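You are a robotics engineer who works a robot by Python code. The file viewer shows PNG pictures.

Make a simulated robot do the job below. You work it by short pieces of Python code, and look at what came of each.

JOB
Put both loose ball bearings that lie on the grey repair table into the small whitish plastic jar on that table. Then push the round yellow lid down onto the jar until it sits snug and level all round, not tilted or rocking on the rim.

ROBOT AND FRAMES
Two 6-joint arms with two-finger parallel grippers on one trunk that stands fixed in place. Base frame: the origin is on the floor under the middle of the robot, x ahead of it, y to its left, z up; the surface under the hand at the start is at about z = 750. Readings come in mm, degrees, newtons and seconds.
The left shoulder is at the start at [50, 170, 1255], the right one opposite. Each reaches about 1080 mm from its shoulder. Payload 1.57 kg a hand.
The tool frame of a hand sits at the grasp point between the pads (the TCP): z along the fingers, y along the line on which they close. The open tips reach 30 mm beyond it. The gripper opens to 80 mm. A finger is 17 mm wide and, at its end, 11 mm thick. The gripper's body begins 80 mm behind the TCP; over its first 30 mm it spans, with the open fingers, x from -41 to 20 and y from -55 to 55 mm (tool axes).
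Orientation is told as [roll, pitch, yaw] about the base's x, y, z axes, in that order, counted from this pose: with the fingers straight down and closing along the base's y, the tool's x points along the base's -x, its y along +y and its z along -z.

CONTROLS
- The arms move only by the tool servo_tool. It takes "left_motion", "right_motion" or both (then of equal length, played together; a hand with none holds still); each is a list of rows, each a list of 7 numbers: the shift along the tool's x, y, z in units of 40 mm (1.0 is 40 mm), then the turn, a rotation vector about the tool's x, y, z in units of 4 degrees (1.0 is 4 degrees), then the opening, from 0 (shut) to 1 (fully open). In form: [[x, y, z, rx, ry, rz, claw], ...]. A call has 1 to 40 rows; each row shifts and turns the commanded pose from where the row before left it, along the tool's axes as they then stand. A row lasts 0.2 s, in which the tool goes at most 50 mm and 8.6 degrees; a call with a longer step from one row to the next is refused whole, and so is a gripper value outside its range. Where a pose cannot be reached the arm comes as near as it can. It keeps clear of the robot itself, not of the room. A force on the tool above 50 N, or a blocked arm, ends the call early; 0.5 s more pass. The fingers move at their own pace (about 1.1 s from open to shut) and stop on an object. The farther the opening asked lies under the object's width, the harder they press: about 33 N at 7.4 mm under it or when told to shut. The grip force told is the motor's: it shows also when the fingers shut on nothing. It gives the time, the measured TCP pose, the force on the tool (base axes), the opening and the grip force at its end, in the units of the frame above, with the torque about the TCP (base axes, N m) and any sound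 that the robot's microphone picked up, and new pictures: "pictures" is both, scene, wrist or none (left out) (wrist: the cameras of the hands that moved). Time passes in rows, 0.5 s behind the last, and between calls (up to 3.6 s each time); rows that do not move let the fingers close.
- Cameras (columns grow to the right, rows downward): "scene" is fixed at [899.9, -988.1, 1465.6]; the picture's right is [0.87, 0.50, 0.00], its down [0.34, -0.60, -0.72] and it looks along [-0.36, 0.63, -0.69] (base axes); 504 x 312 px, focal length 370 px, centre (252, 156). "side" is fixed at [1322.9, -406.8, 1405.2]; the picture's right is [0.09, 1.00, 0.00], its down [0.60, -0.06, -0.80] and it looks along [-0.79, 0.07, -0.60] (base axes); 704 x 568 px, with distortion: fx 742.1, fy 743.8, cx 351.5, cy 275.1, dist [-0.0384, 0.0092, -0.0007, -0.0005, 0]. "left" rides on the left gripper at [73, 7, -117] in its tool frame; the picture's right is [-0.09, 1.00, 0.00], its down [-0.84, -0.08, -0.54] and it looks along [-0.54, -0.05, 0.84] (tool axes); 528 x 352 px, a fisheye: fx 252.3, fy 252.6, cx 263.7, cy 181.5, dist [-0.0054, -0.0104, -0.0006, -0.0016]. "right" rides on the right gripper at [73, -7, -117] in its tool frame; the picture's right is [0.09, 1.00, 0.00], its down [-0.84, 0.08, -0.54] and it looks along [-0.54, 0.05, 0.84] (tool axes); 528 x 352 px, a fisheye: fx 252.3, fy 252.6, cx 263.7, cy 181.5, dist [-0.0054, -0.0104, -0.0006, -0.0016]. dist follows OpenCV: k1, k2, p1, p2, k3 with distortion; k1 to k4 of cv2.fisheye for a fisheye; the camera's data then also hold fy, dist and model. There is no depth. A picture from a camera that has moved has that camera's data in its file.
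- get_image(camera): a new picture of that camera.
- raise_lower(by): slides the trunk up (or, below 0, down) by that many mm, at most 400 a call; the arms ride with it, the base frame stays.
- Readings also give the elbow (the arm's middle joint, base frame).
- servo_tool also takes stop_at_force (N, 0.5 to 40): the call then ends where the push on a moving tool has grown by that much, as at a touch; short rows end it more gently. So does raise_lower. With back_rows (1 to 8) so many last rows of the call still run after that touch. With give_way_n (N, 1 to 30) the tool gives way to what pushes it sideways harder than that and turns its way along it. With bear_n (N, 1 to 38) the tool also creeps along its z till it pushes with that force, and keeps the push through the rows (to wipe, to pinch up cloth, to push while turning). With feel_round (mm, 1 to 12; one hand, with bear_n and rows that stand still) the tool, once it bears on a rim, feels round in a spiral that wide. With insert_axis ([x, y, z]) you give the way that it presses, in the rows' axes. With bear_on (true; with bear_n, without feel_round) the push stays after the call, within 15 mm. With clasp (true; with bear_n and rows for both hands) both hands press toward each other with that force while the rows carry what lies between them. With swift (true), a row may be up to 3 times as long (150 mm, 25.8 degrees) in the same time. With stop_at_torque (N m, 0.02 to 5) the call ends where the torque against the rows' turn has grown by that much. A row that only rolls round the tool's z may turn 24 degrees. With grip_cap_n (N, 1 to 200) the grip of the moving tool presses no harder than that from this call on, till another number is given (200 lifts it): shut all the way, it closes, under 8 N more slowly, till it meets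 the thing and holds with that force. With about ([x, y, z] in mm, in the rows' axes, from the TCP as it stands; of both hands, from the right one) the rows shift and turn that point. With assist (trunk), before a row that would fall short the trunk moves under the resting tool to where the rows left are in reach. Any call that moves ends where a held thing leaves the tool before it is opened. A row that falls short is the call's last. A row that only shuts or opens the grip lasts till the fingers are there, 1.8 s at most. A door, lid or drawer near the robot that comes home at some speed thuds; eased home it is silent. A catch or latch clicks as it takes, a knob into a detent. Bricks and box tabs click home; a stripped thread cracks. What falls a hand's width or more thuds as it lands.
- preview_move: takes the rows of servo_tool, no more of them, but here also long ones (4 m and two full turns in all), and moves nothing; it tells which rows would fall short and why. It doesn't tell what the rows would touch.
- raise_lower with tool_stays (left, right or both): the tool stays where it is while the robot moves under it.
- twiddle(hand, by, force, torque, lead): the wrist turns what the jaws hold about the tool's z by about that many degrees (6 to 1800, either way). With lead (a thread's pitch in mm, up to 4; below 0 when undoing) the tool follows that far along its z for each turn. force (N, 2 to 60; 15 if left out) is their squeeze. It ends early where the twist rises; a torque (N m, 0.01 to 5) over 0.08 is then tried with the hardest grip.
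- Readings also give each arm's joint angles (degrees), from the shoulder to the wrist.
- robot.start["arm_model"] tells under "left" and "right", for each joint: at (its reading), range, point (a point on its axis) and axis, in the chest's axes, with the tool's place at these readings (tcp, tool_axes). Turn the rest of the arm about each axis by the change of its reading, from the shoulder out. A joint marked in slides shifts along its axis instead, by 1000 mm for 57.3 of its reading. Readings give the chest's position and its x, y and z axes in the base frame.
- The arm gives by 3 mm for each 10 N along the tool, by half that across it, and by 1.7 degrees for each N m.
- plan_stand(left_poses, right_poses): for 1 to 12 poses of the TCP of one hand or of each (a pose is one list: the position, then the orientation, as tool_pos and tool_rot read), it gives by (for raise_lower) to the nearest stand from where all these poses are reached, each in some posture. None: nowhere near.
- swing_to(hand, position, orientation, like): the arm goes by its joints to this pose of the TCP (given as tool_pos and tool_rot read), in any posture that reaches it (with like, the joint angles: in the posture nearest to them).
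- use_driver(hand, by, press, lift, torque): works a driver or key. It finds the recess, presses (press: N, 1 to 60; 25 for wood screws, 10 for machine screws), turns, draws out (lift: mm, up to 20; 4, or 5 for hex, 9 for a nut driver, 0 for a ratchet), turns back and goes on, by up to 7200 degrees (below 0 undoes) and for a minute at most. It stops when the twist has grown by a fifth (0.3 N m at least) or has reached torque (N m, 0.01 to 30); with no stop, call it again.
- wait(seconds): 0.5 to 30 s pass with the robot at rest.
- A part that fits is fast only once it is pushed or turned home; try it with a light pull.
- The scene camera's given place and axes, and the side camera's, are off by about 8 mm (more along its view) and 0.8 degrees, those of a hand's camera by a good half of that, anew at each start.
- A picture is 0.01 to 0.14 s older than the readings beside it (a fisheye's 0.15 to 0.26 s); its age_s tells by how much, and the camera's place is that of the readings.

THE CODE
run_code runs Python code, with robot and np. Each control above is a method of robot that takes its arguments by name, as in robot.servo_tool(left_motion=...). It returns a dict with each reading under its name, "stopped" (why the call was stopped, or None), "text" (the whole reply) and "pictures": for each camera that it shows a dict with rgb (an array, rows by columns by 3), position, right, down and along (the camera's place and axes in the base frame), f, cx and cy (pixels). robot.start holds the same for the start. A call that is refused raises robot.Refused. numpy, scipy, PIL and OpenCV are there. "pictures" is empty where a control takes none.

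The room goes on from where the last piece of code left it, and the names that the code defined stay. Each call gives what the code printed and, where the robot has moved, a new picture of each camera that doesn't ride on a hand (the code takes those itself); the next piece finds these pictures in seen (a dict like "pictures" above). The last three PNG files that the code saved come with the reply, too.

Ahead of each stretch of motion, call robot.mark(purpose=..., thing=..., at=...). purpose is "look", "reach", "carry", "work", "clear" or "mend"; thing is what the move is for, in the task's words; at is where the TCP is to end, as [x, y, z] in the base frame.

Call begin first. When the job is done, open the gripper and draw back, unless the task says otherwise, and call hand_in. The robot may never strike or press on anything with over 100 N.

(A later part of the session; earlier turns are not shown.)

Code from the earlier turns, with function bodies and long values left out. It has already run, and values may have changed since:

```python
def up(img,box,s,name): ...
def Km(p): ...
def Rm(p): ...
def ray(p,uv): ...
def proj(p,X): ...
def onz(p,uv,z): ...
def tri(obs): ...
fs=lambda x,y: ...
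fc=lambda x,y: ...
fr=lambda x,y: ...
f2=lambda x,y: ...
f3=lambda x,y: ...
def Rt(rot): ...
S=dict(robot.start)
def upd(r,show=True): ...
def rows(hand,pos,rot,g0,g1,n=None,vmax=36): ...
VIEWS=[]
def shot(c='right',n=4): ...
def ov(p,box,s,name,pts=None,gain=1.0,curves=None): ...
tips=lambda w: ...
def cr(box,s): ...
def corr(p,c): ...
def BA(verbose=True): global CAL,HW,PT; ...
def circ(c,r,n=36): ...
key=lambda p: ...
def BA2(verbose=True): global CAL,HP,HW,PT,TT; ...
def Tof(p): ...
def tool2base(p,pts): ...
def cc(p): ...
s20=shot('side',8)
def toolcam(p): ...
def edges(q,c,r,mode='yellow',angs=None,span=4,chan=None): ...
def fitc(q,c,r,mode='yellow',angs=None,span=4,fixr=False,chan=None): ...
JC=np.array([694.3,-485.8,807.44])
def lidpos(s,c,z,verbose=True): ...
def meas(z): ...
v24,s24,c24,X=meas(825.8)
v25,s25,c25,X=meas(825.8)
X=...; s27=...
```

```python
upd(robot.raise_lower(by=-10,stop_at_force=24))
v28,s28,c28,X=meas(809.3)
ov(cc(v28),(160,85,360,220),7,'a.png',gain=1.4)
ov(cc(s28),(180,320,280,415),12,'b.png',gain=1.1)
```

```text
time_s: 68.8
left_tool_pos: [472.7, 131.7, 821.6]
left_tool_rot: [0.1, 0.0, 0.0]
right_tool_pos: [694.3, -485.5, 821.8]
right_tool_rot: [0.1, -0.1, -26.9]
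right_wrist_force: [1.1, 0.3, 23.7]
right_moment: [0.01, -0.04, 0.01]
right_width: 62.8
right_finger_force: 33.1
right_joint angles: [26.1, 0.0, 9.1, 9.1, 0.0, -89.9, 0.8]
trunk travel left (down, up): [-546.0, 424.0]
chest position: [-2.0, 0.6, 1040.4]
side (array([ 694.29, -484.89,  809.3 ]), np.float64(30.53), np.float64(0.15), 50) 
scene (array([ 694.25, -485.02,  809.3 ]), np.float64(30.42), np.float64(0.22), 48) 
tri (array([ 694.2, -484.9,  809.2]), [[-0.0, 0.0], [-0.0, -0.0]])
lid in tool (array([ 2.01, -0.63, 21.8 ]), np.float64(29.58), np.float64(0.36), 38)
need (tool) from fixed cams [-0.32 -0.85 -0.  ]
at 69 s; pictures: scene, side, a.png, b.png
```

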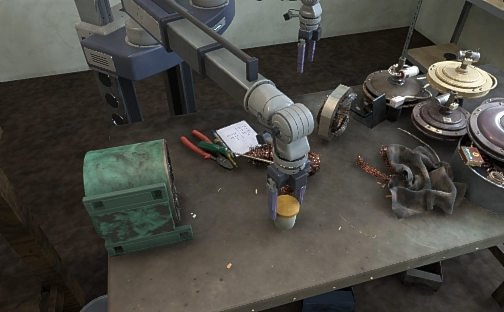

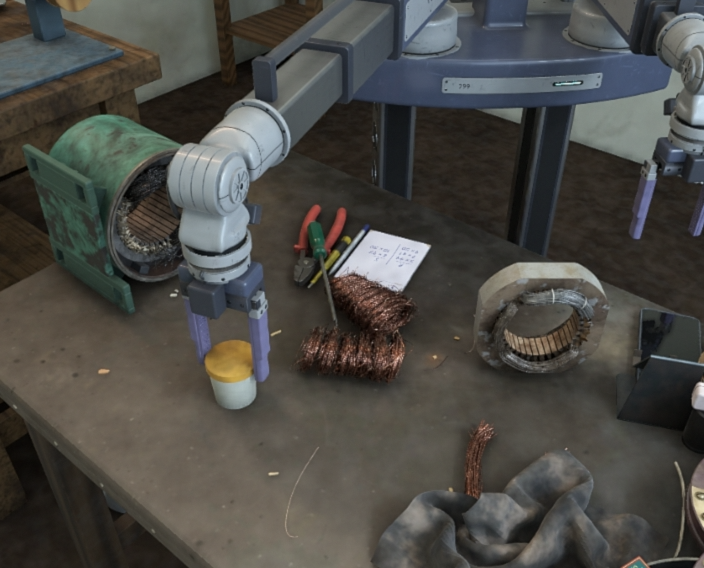

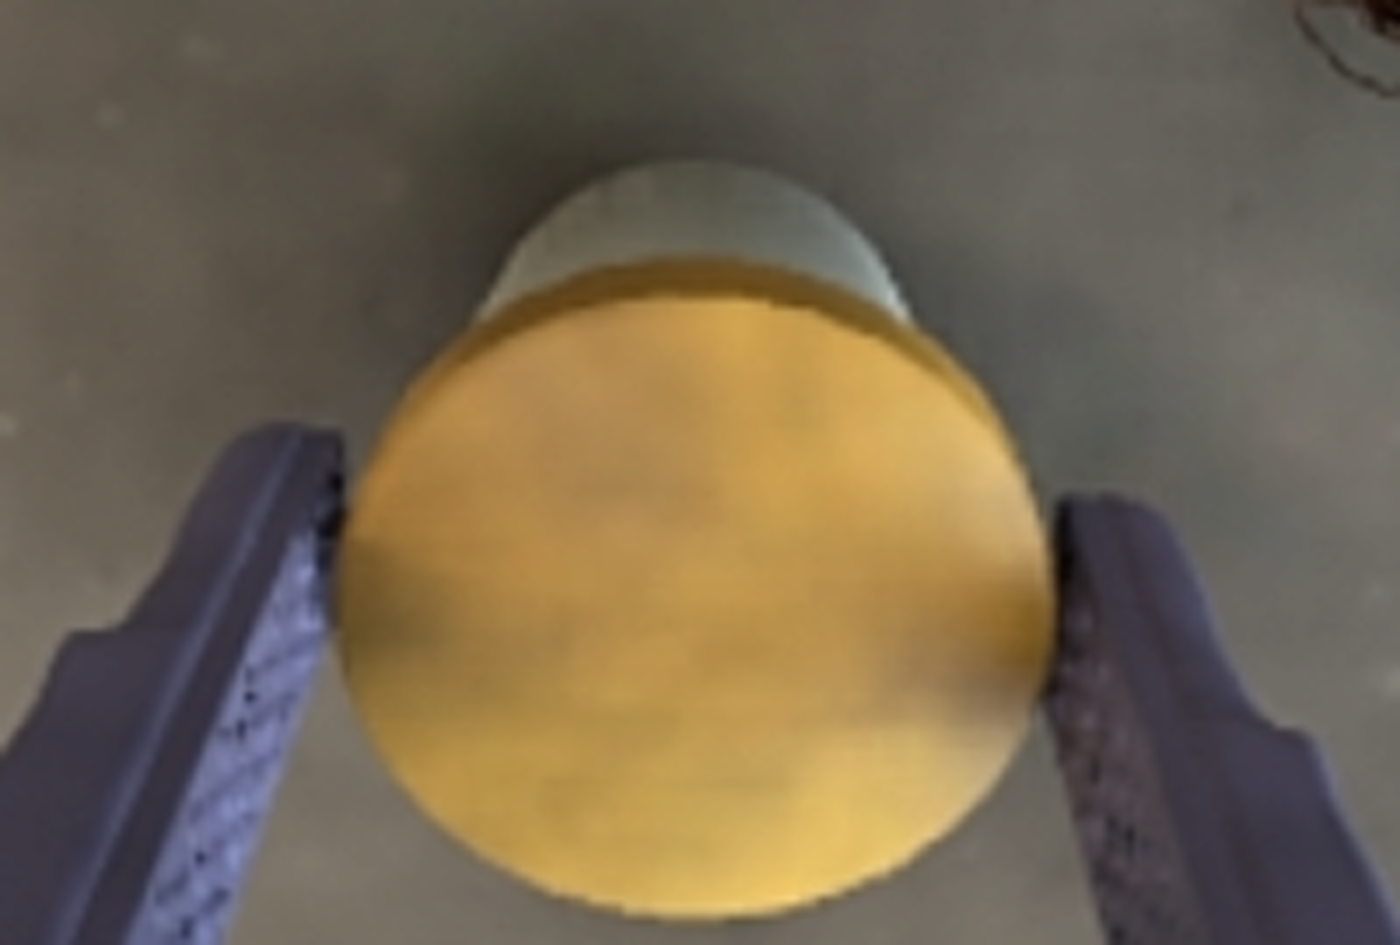

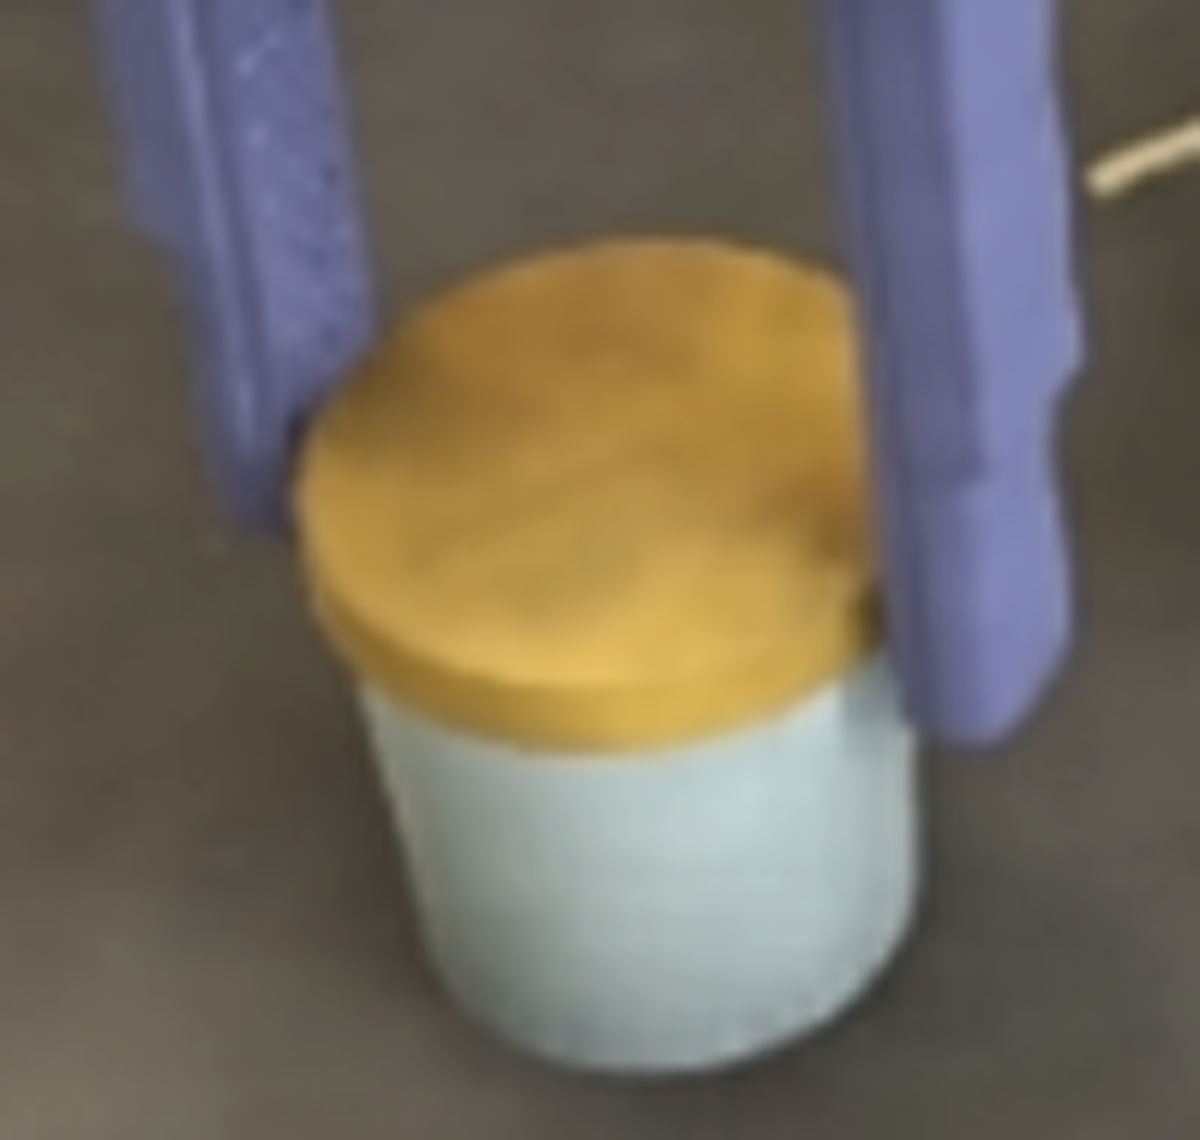

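```python
robot.mark(purpose='work',thing='light pull on the yellow lid',at=[694,-486,830])
upd(robot.raise_lower(by=8,stop_at_force=35),False)
upd(robot.wait(seconds=1))
v29,s29,c29,X=meas(814)
for s in (s20,s28,s29): print('foot',fitc(cc(s),[*JC[:2],750],24,'edge',angs=np.r_[-60:70:4],span=5,fixr=True))
ov(cc(v29),(160,85,360,220),7,'a.png',gain=1.4)
ov(cc(s29),(180,320,280,415),12,'b.png',circ([*JC[:2],750],24),gain=1.1)
```

```text
time_s: 71.1
left_tool_pos: [475.7, 130.8, 828.3]
left_tool_rot: [0.2, 0.0, 0.0]
right_tool_pos: [696.3, -486.9, 828.6]
right_tool_rot: [-0.1, 0.2, -26.8]
right_wrist_force: [0.1, 0.0, -0.4]
right_mean force: [-0.11, 0.11, -0.18]
right_moment: [0.03, -0.01, 0.01]
right_width: 62.8
right_finger_force: 32.9
right_joint angles: [26.1, 0.0, 9.1, 9.1, 0.0, -90.0, 0.7]
trunk travel left (down, up): [-554.0, 416.0]
chest position: [0.3, -0.7, 1048.7]
side (array([ 693.89, -485.28,  814.  ]), np.float64(30.74), np.float64(0.11), 47) 
scene (array([ 694.56, -484.57,  814.  ]), np.float64(30.52), np.float64(0.23), 48) 
tri (array([ 694.8, -485.2,  814.8]), [[-0.0, 0.0], [-0.0, -0.0]])
lid in tool (array([ 1.18, -0.86, 21.8 ]), np.float64(30.16), np.float64(0.21), 40)
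need (tool) from fixed cams [ 0.35 -0.85  0.  ]
foot (array([ 694.36, -485.6 ,  750.  ]), 24, np.float64(0.12), 33)
foot (array([ 694.25, -485.58,  750.  ]), 24, np.float64(0.01), 33)
foot (array([ 694.19, -485.56,  750.  ]), 24, np.float64(0.0), 33)
at 71 s; pictures: scene, side, a.png, b.png
```

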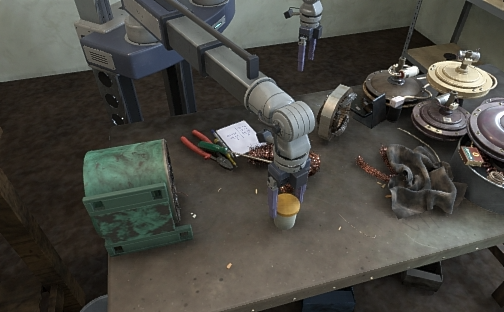

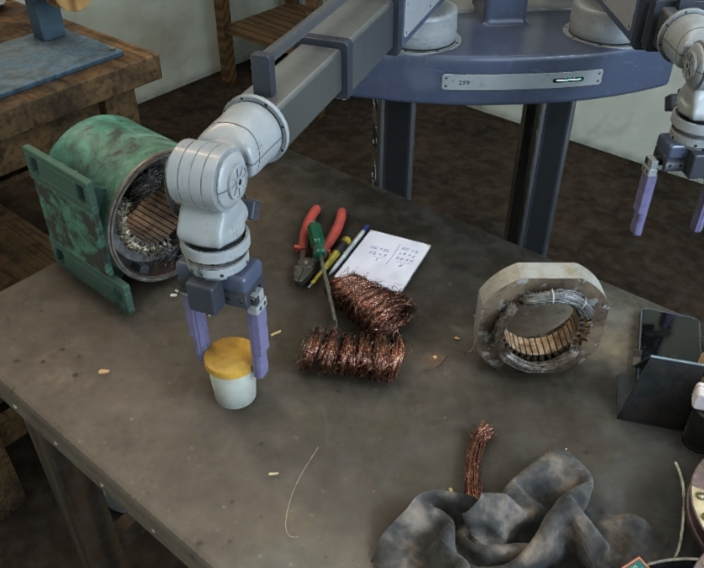

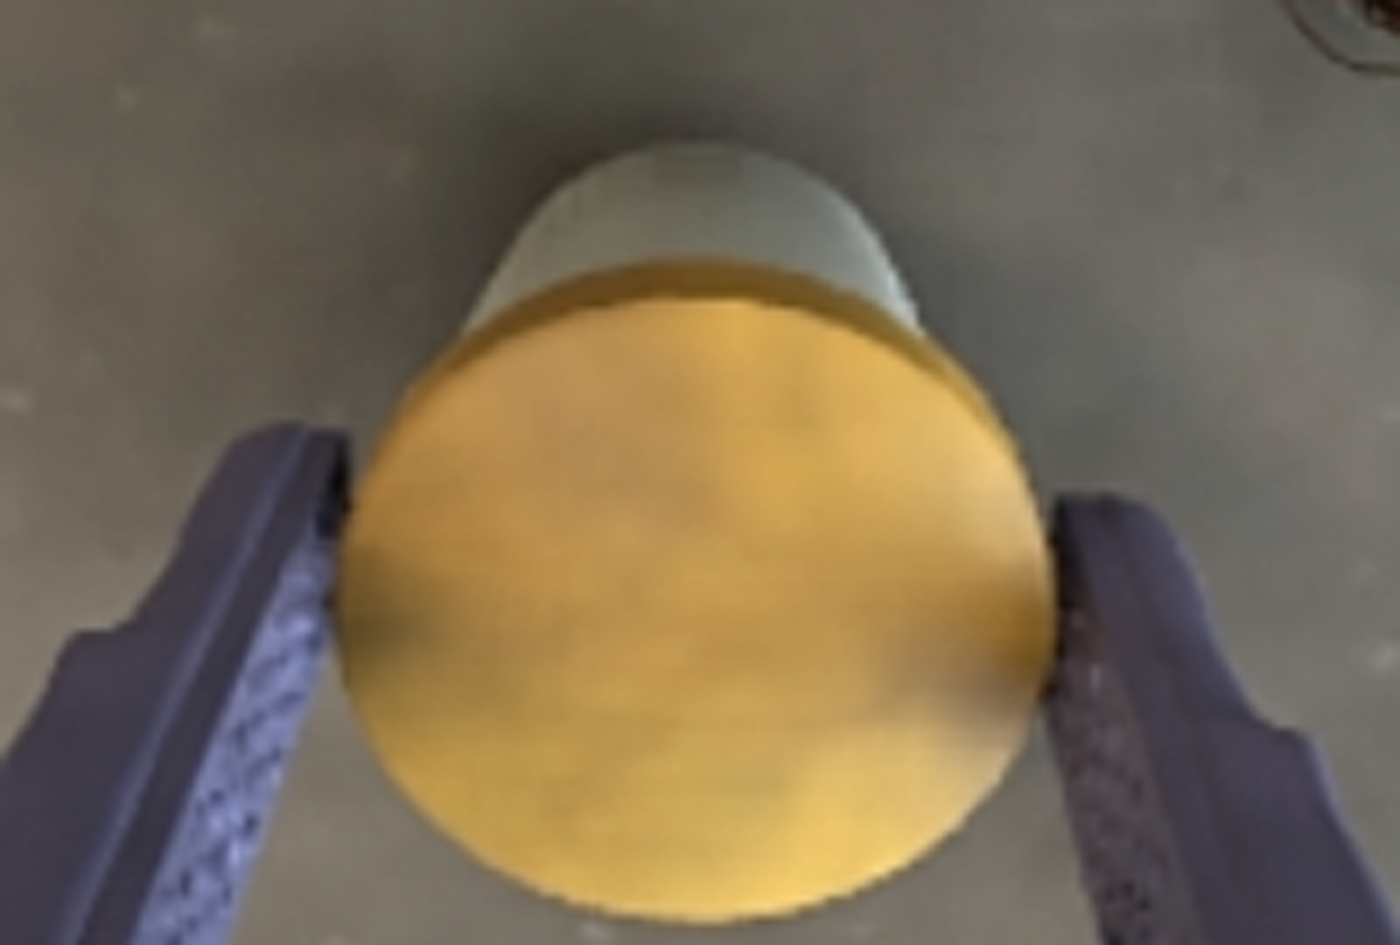

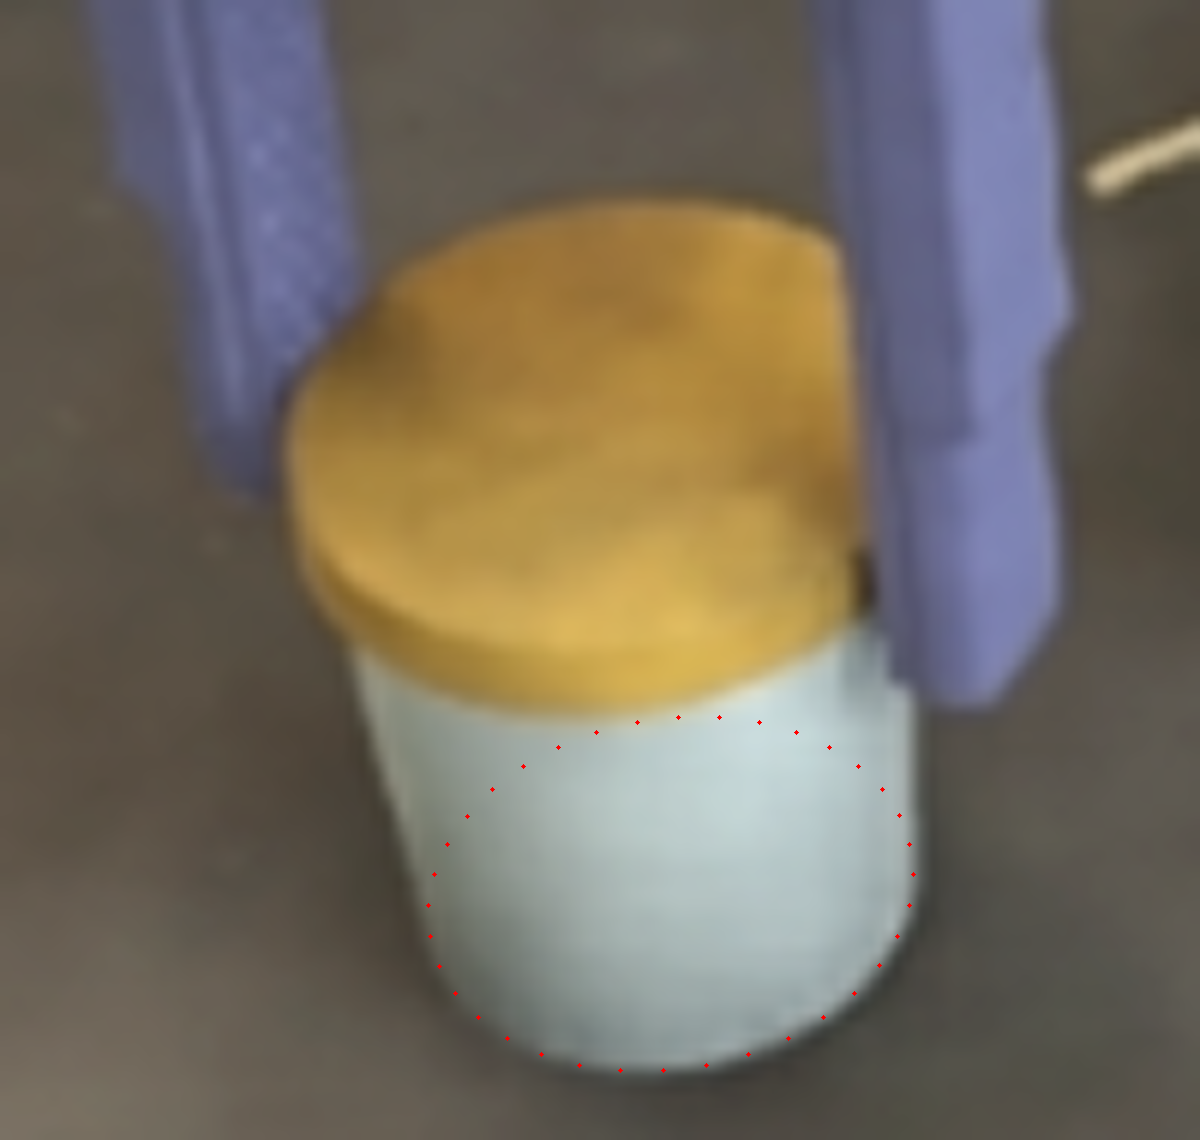

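```python
robot.mark(purpose='work',thing='lift the yellow lid clear and set it on again',at=[694,-486,823])
upd(robot.raise_lower(by=9,stop_at_force=15),False)
upd(robot.servo_tool(right_motion=[[.3/40,-.6/40,0,0,0,0,0],[0,0,0,0,0,0,0],[0,0,0,0,0,0,0]]))
v30,s30,c30,X=meas(823.8)
l=fitc(toolcam(v30),[-.7,0,13.5],30.9,angs=np.r_[-60:65:5,120:245:5]);print(l)
print('foot in tool',fitc(toolcam(v30),[0,0,13.5+X[2]-750],24,'edge',angs=np.r_[-60:63:3],span=3,fixr=True))
ov(cc(v30),(160,85,360,220),7,'a.png',gain=1.4)
ov(cc(s30),(180,320,280,415),12,'b.png',circ([*JC[:2],750],24),gain=1.1)
```

```text
time_s: 73.2
left_tool_pos: [474.4, 130.1, 837.5]
left_tool_rot: [0.2, 0.0, 0.0]
right_tool_pos: [694.9, -486.0, 837.3]
right_tool_rot: [-0.1, 0.2, -26.8]
right_wrist_force: [0.0, 0.2, 0.3]
right_mean force: [0.01, -0.02, -0.37]
right_moment: [0.03, -0.03, -0.02]
right_width: 62.8
right_finger_force: 33.1
right_joint angles: [26.1, 0.0, 9.1, 9.1, 0.0, -90.0, 0.7]
right joints allow a turn about the tool's z of: [170.0, -170.0]
trunk travel left (down, up): [-563.0, 407.0]
chest position: [0.8, -0.8, 1058.3]
side (array([ 693.92, -485.92,  823.8 ]), np.float64(30.71), np.float64(0.14), 49) 
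scene (array([ 694.15, -485.62,  823.8 ]), np.float64(30.63), np.float64(0.25), 48) 
tri (array([ 694.3, -485.9,  824.1]), [[0.0, -0.0], [0.0, 0.0]])
lid in tool (array([ 1.32, -0.19, 21.8 ]), np.float64(29.68), np.float64(0.18), 38)
need (tool) from fixed cams [ 0.22 -0.    0.  ]
(array([-1.17,  0.04, 13.5 ]), np.float64(30.85), np.float64(0.08), 50)
foot in tool (array([-0.1, -0.1, 87.6]), 24, np.float64(0.09), 41)
at 73 s; pictures: scene, side, a.png, b.png
```

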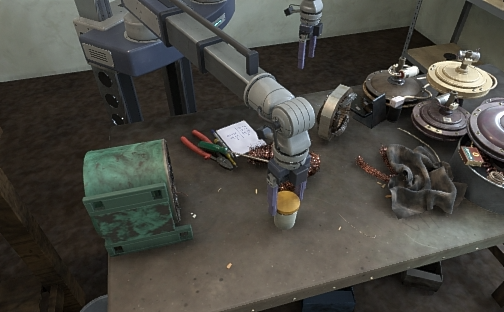

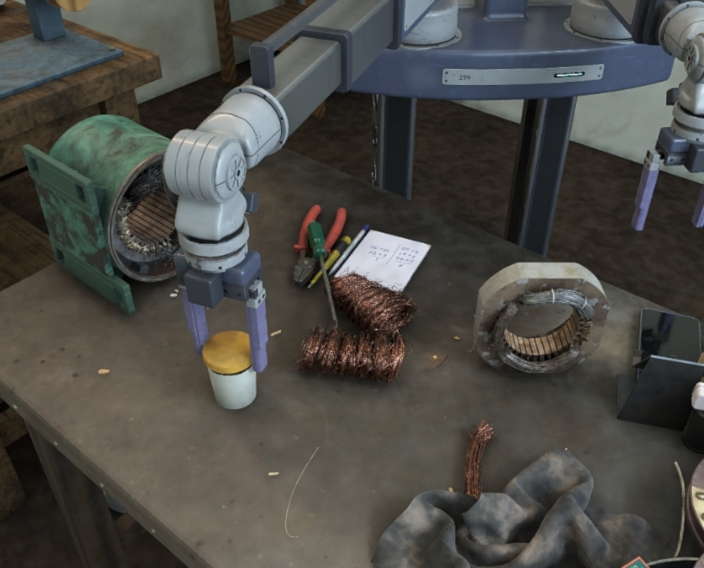

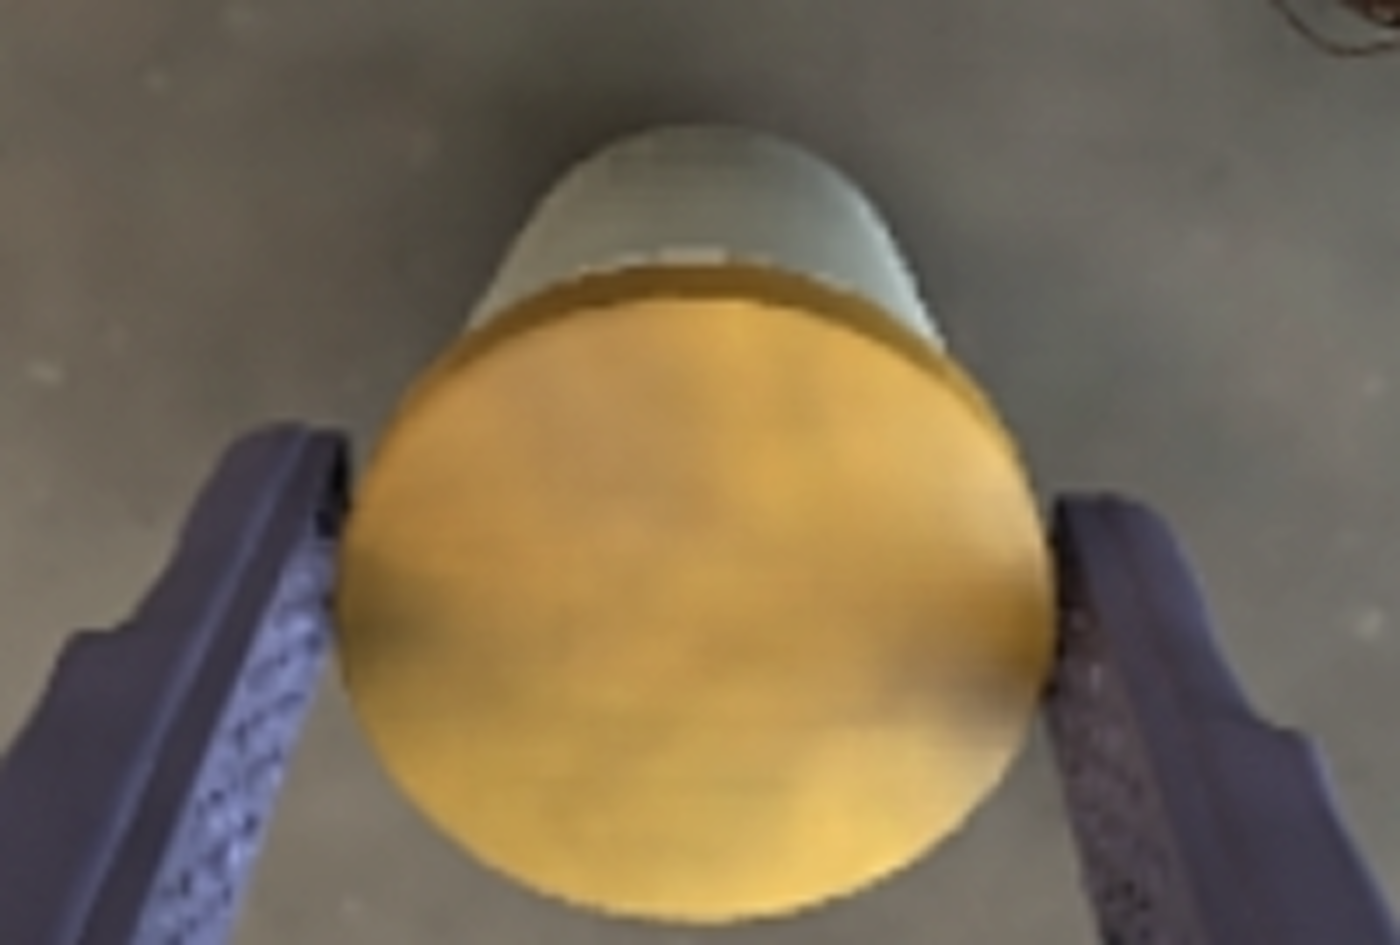

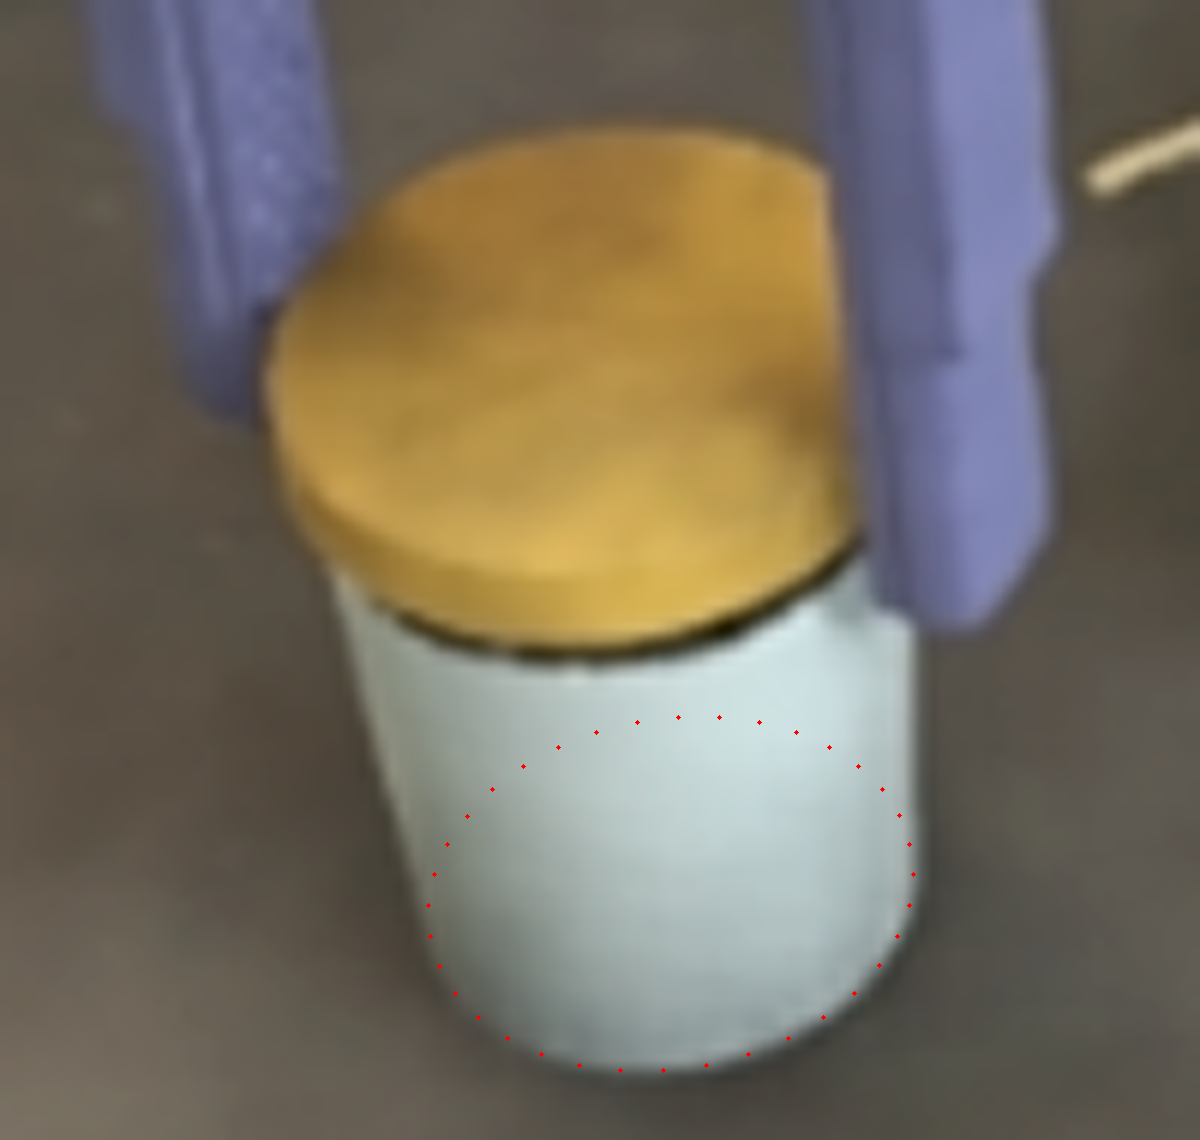

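```python
robot.mark(purpose='work',thing='push the yellow lid onto the jar',at=[694,-486,821])
for by in (-13,-3.6):
    r=upd(robot.raise_lower(by=by,stop_at_force=30),False);print(r['stopped'],r['right_wrist_force'],[k for k in r if k not in robot.start])
    r=upd(robot.wait(seconds=0.5),False);print(r['right_tool_pos'],r['right_mean force'],r['right_moment'],[k for k in r if k not in robot.start])
    v31,s31,c31,X=meas(810)
ov(cc(v31),(160,85,360,220),7,'a.png',gain=1.4)
ov(cc(s31),(180,320,280,415),12,'b.png',circ([*JC[:2],750],24),gain=1.1)
```

```text
None [0.9, 0.3, -0.1] []
[695.2, -487.5, 824.3] [0.24, -0.14, -0.12] [0.0, -0.01, 0.0] ['left_mean force', 'right_mean force']
side (array([ 693.01, -485.88,  810.  ]), np.float64(30.74), np.float64(0.13), 49) 
scene (array([ 693.72, -484.99,  810.  ]), np.float64(30.63), np.float64(0.23), 48) 
tri (array([ 694. , -485.7,  811. ]), [[0.0, -0.0], [0.0, 0.0]])
lid in tool (array([ 1.47, -0.14, 21.8 ]), np.float64(29.8), np.float64(0.41), 39)
need (tool) from fixed cams [-0.13 -0.04 -0.  ]
None [2.6, -2.0, 17.2] []
[695.0, -485.1, 822.0] [2.25, -1.83, 20.32] [-0.06, -0.09, 0.02] ['left_mean force', 'right_mean force']
side (array([ 695.14, -485.4 ,  810.  ]), np.float64(30.44), np.float64(0.14), 51) 
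scene (array([ 694.41, -486.07,  810.  ]), np.float64(30.46), np.float64(0.24), 48) 
tri (array([ 694.2, -485.5,  809.2]), [[0.0, -0.0], [0.0, 0.0]])
lid in tool (array([ 1.48, -1.12, 21.8 ]), np.float64(30.14), np.float64(0.39), 40)
need (tool) from fixed cams [-0.05 -0.31  0.  ]
at 76 s; pictures: scene, side, a.png, b.png
```

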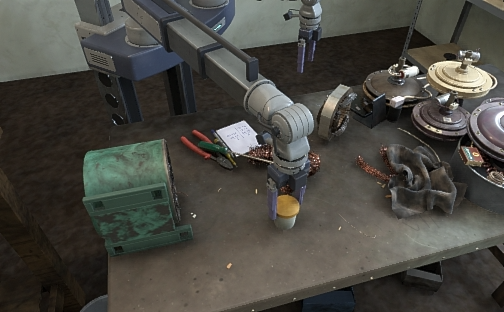

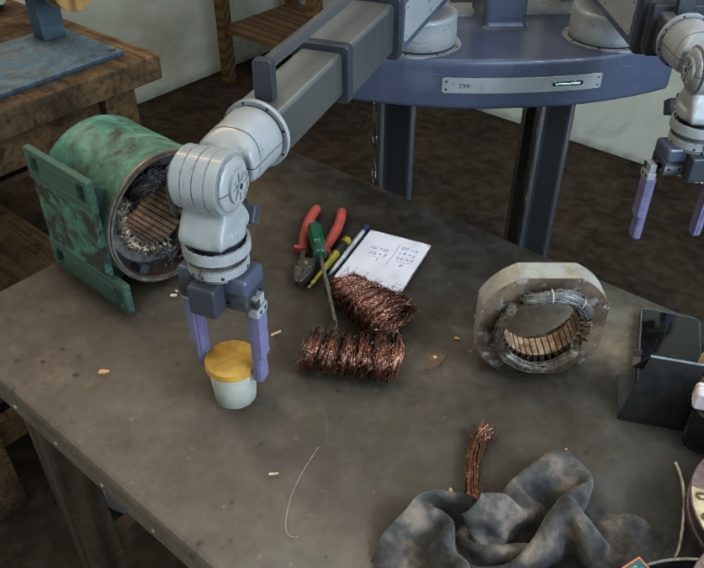

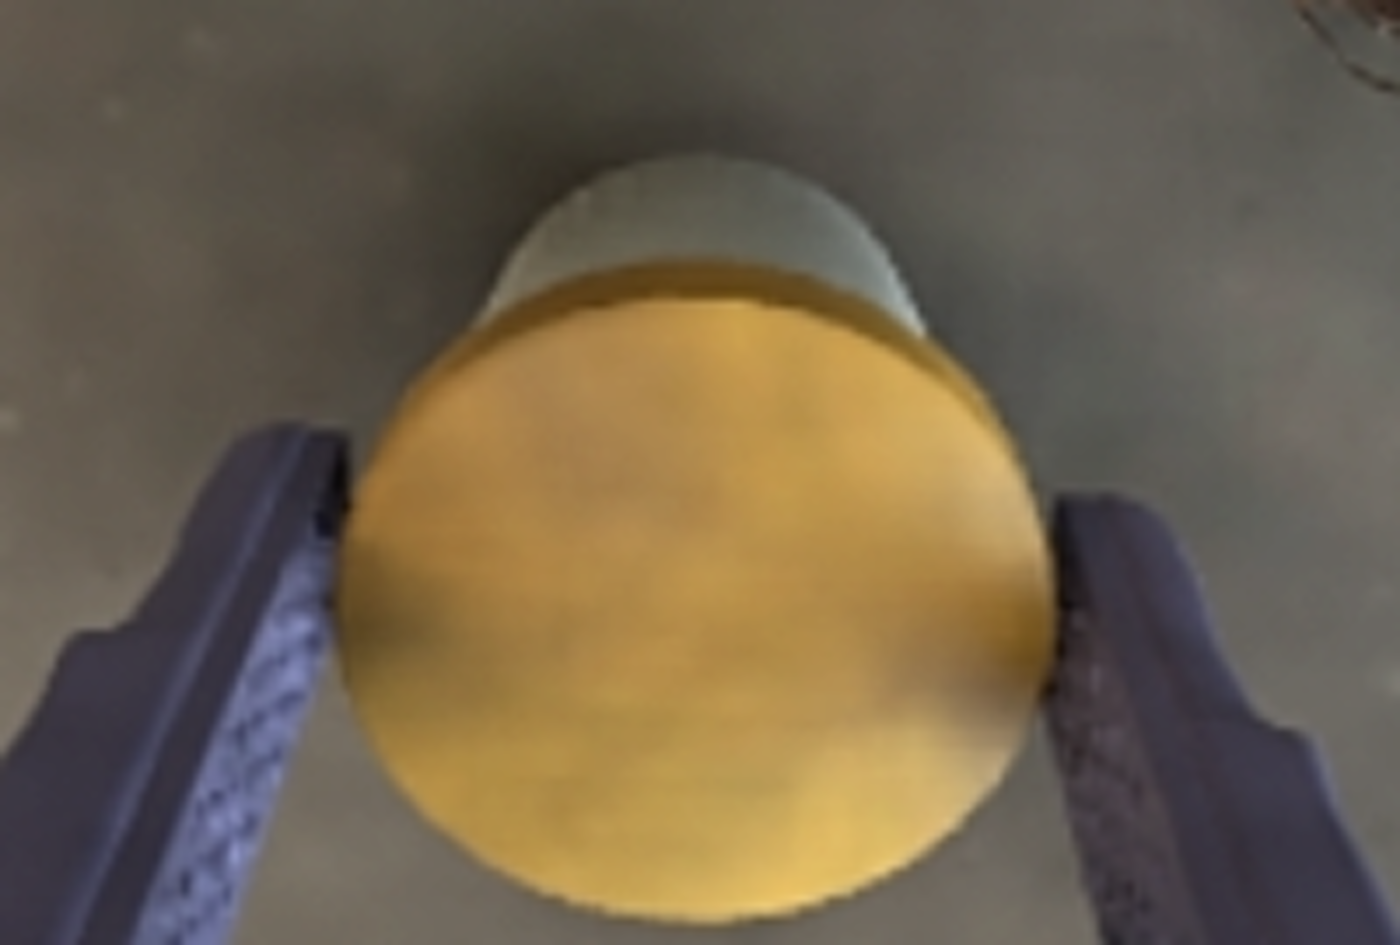

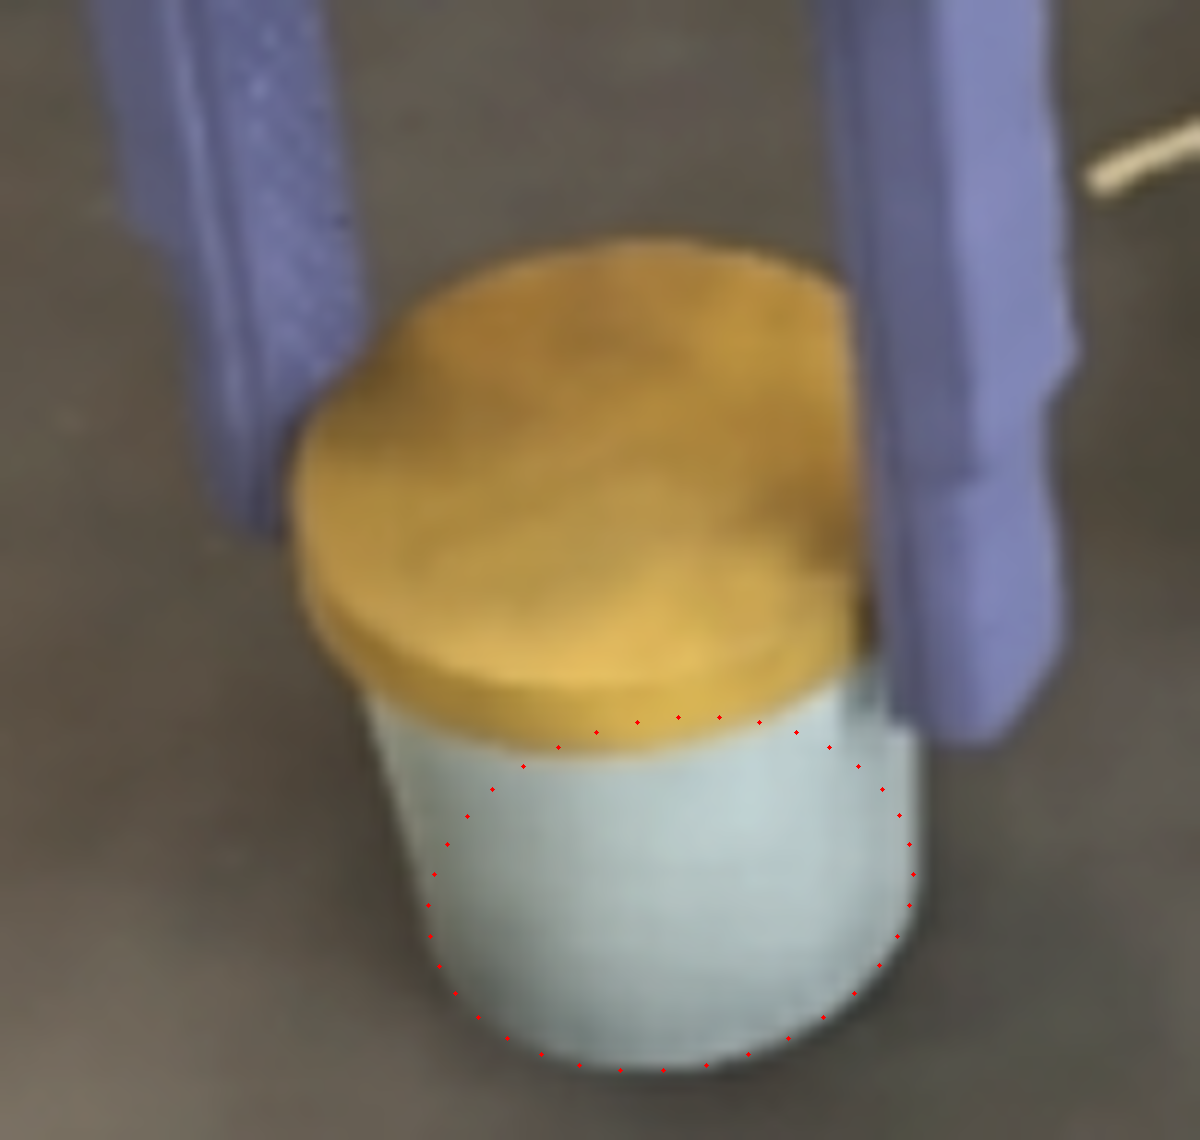

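```python
for n,s in [('s20',s20),('s27',s27),('s28',s28),('s29',s29),('s30',s30),('prev',VIEWS[-5]),('s31',s31)]: print(n,'foot',fitc(cc(s),[*JC[:2],750],24,'edge',angs=np.r_[-60:70:4],span=5,fixr=True))
for n,v,z in [('v28',v28,13.5+59.2),('v29',v29,13.5+64.8),('prev',VIEWS[-6],13.5+61),('v31',v31,13.5+59.2)]:
    print(n,fitc(toolcam(v),[-.7,0,13.5],30.9,angs=np.r_[-60:65:5,120:245:5]),fitc(toolcam(v),[0,0,z],24,'edge',angs=np.r_[-50:53:3],span=3,fixr=True))
```

```text
s20 foot (array([ 694.36, -485.6 ,  750.  ]), 24, np.float64(0.12), 33)
s27 foot (array([ 694.35, -485.64,  750.  ]), 24, np.float64(0.13), 33)
s28 foot (array([ 694.25, -485.58,  750.  ]), 24, np.float64(0.01), 33)
s29 foot (array([ 694.19, -485.56,  750.  ]), 24, np.float64(0.0), 33)
s30 foot (array([ 694.19, -485.56,  750.  ]), 24, np.float64(0.01), 33)
prev foot (array([ 694.19, -485.58,  750.  ]), 24, np.float64(0.02), 33)
s31 foot (array([ 694.04, -485.32,  750.  ]), 24, np.float64(0.02), 33)
v28 (array([-0.85,  0.03, 13.5 ]), np.float64(30.75), np.float64(0.08), 50) (array([-0.38, -0.95, 72.7 ]), 24, np.float64(0.07), 35)
v29 (array([-1.16,  0.02, 13.5 ]), np.float64(30.86), np.float64(0.08), 50) (array([ 0.16, -0.86, 78.3 ]), 24, np.float64(0.09), 35)
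prev (array([-1.16e+00,  1.00e-02,  1.35e+01]), np.float64(30.86), np.float64(0.08), 50) (array([ 0.25, -0.  , 74.5 ]), 24, np.float64(0.08), 35)
v31 (array([-1.18, -0.  , 13.5 ]), np.float64(30.87), np.float64(0.08), 50) (array([ 0.39, -0.38, 72.7 ]), 24, np.float64(0.08), 35)
at 76 s; pictures: none, as the robot has not moved
```

```python
robot.mark(purpose='reach',thing='top of the yellow lid',at=[694,-486,843])
upd(robot.servo_tool(right_motion=[[0,0,0,0,0,0,0.9]]),False)
r=upd(robot.raise_lower(by=24),False);print(r['right_tool_pos'])
r=upd(robot.servo_tool(right_motion=[[0,0,0,0,0,0,0.35]]),False);print(r['right_width'],r['right_mean force'])
v32=shot('right');s32=shot('side');c32=shot('scene')
robot.mark(purpose='work',thing='press the yellow lid home',at=[694,-486,837])
r=upd(robot.raise_lower(by=-8,stop_at_force=38))
r=upd(robot.wait(seconds=0.5),False);print(r['right_tool_pos'],r['right_mean force'],r['right_moment'],[k for k in r if k not in robot.start])
v33=shot('right');s33=shot('side');c33=shot('scene')
ov(cc(s32),(180,320,280,415),12,'a.png',circ([694.2,-485.5,809.2],30.5),gain=1.1)
ov(cc(s33),(180,320,280,415),12,'b.png',circ([694.2,-485.5,809.2],30.5),gain=1.1)
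ov(cc(v33),(160,85,360,220),7,'c.png',gain=1.4)
```

```text
[694.7, -485.2, 844.7]
28.2 [0.12, 0.18, -0.16]
time_s: 81.3
left_tool_pos: [473.0, 131.4, 838.5]
left_tool_rot: [0.1, -0.1, 0.0]
right_tool_pos: [695.0, -486.4, 840.2]
right_tool_rot: [-0.1, -0.4, -26.7]
right_wrist_force: [0.0, -0.5, 31.7]
right_moment: [-0.01, 0.05, -0.01]
right_width: 28.2
right_finger_force: 0.5
right_joint angles: [26.1, 0.0, 9.1, 9.1, 0.0, -89.7, 0.7]
trunk travel left (down, up): [-564.0, 406.0]
chest position: [-1.9, 1.2, 1058.7]
stopped: the force on the tool changed by as much as was asked; the commanded pose is now the measured one
[695.0, -486.3, 840.2] [0.65, -0.4, 32.07] [0.0, 0.04, 0.02] ['left_mean force', 'right_mean force']
at 82 s; pictures: scene, side, a.png, b.png, c.png
```

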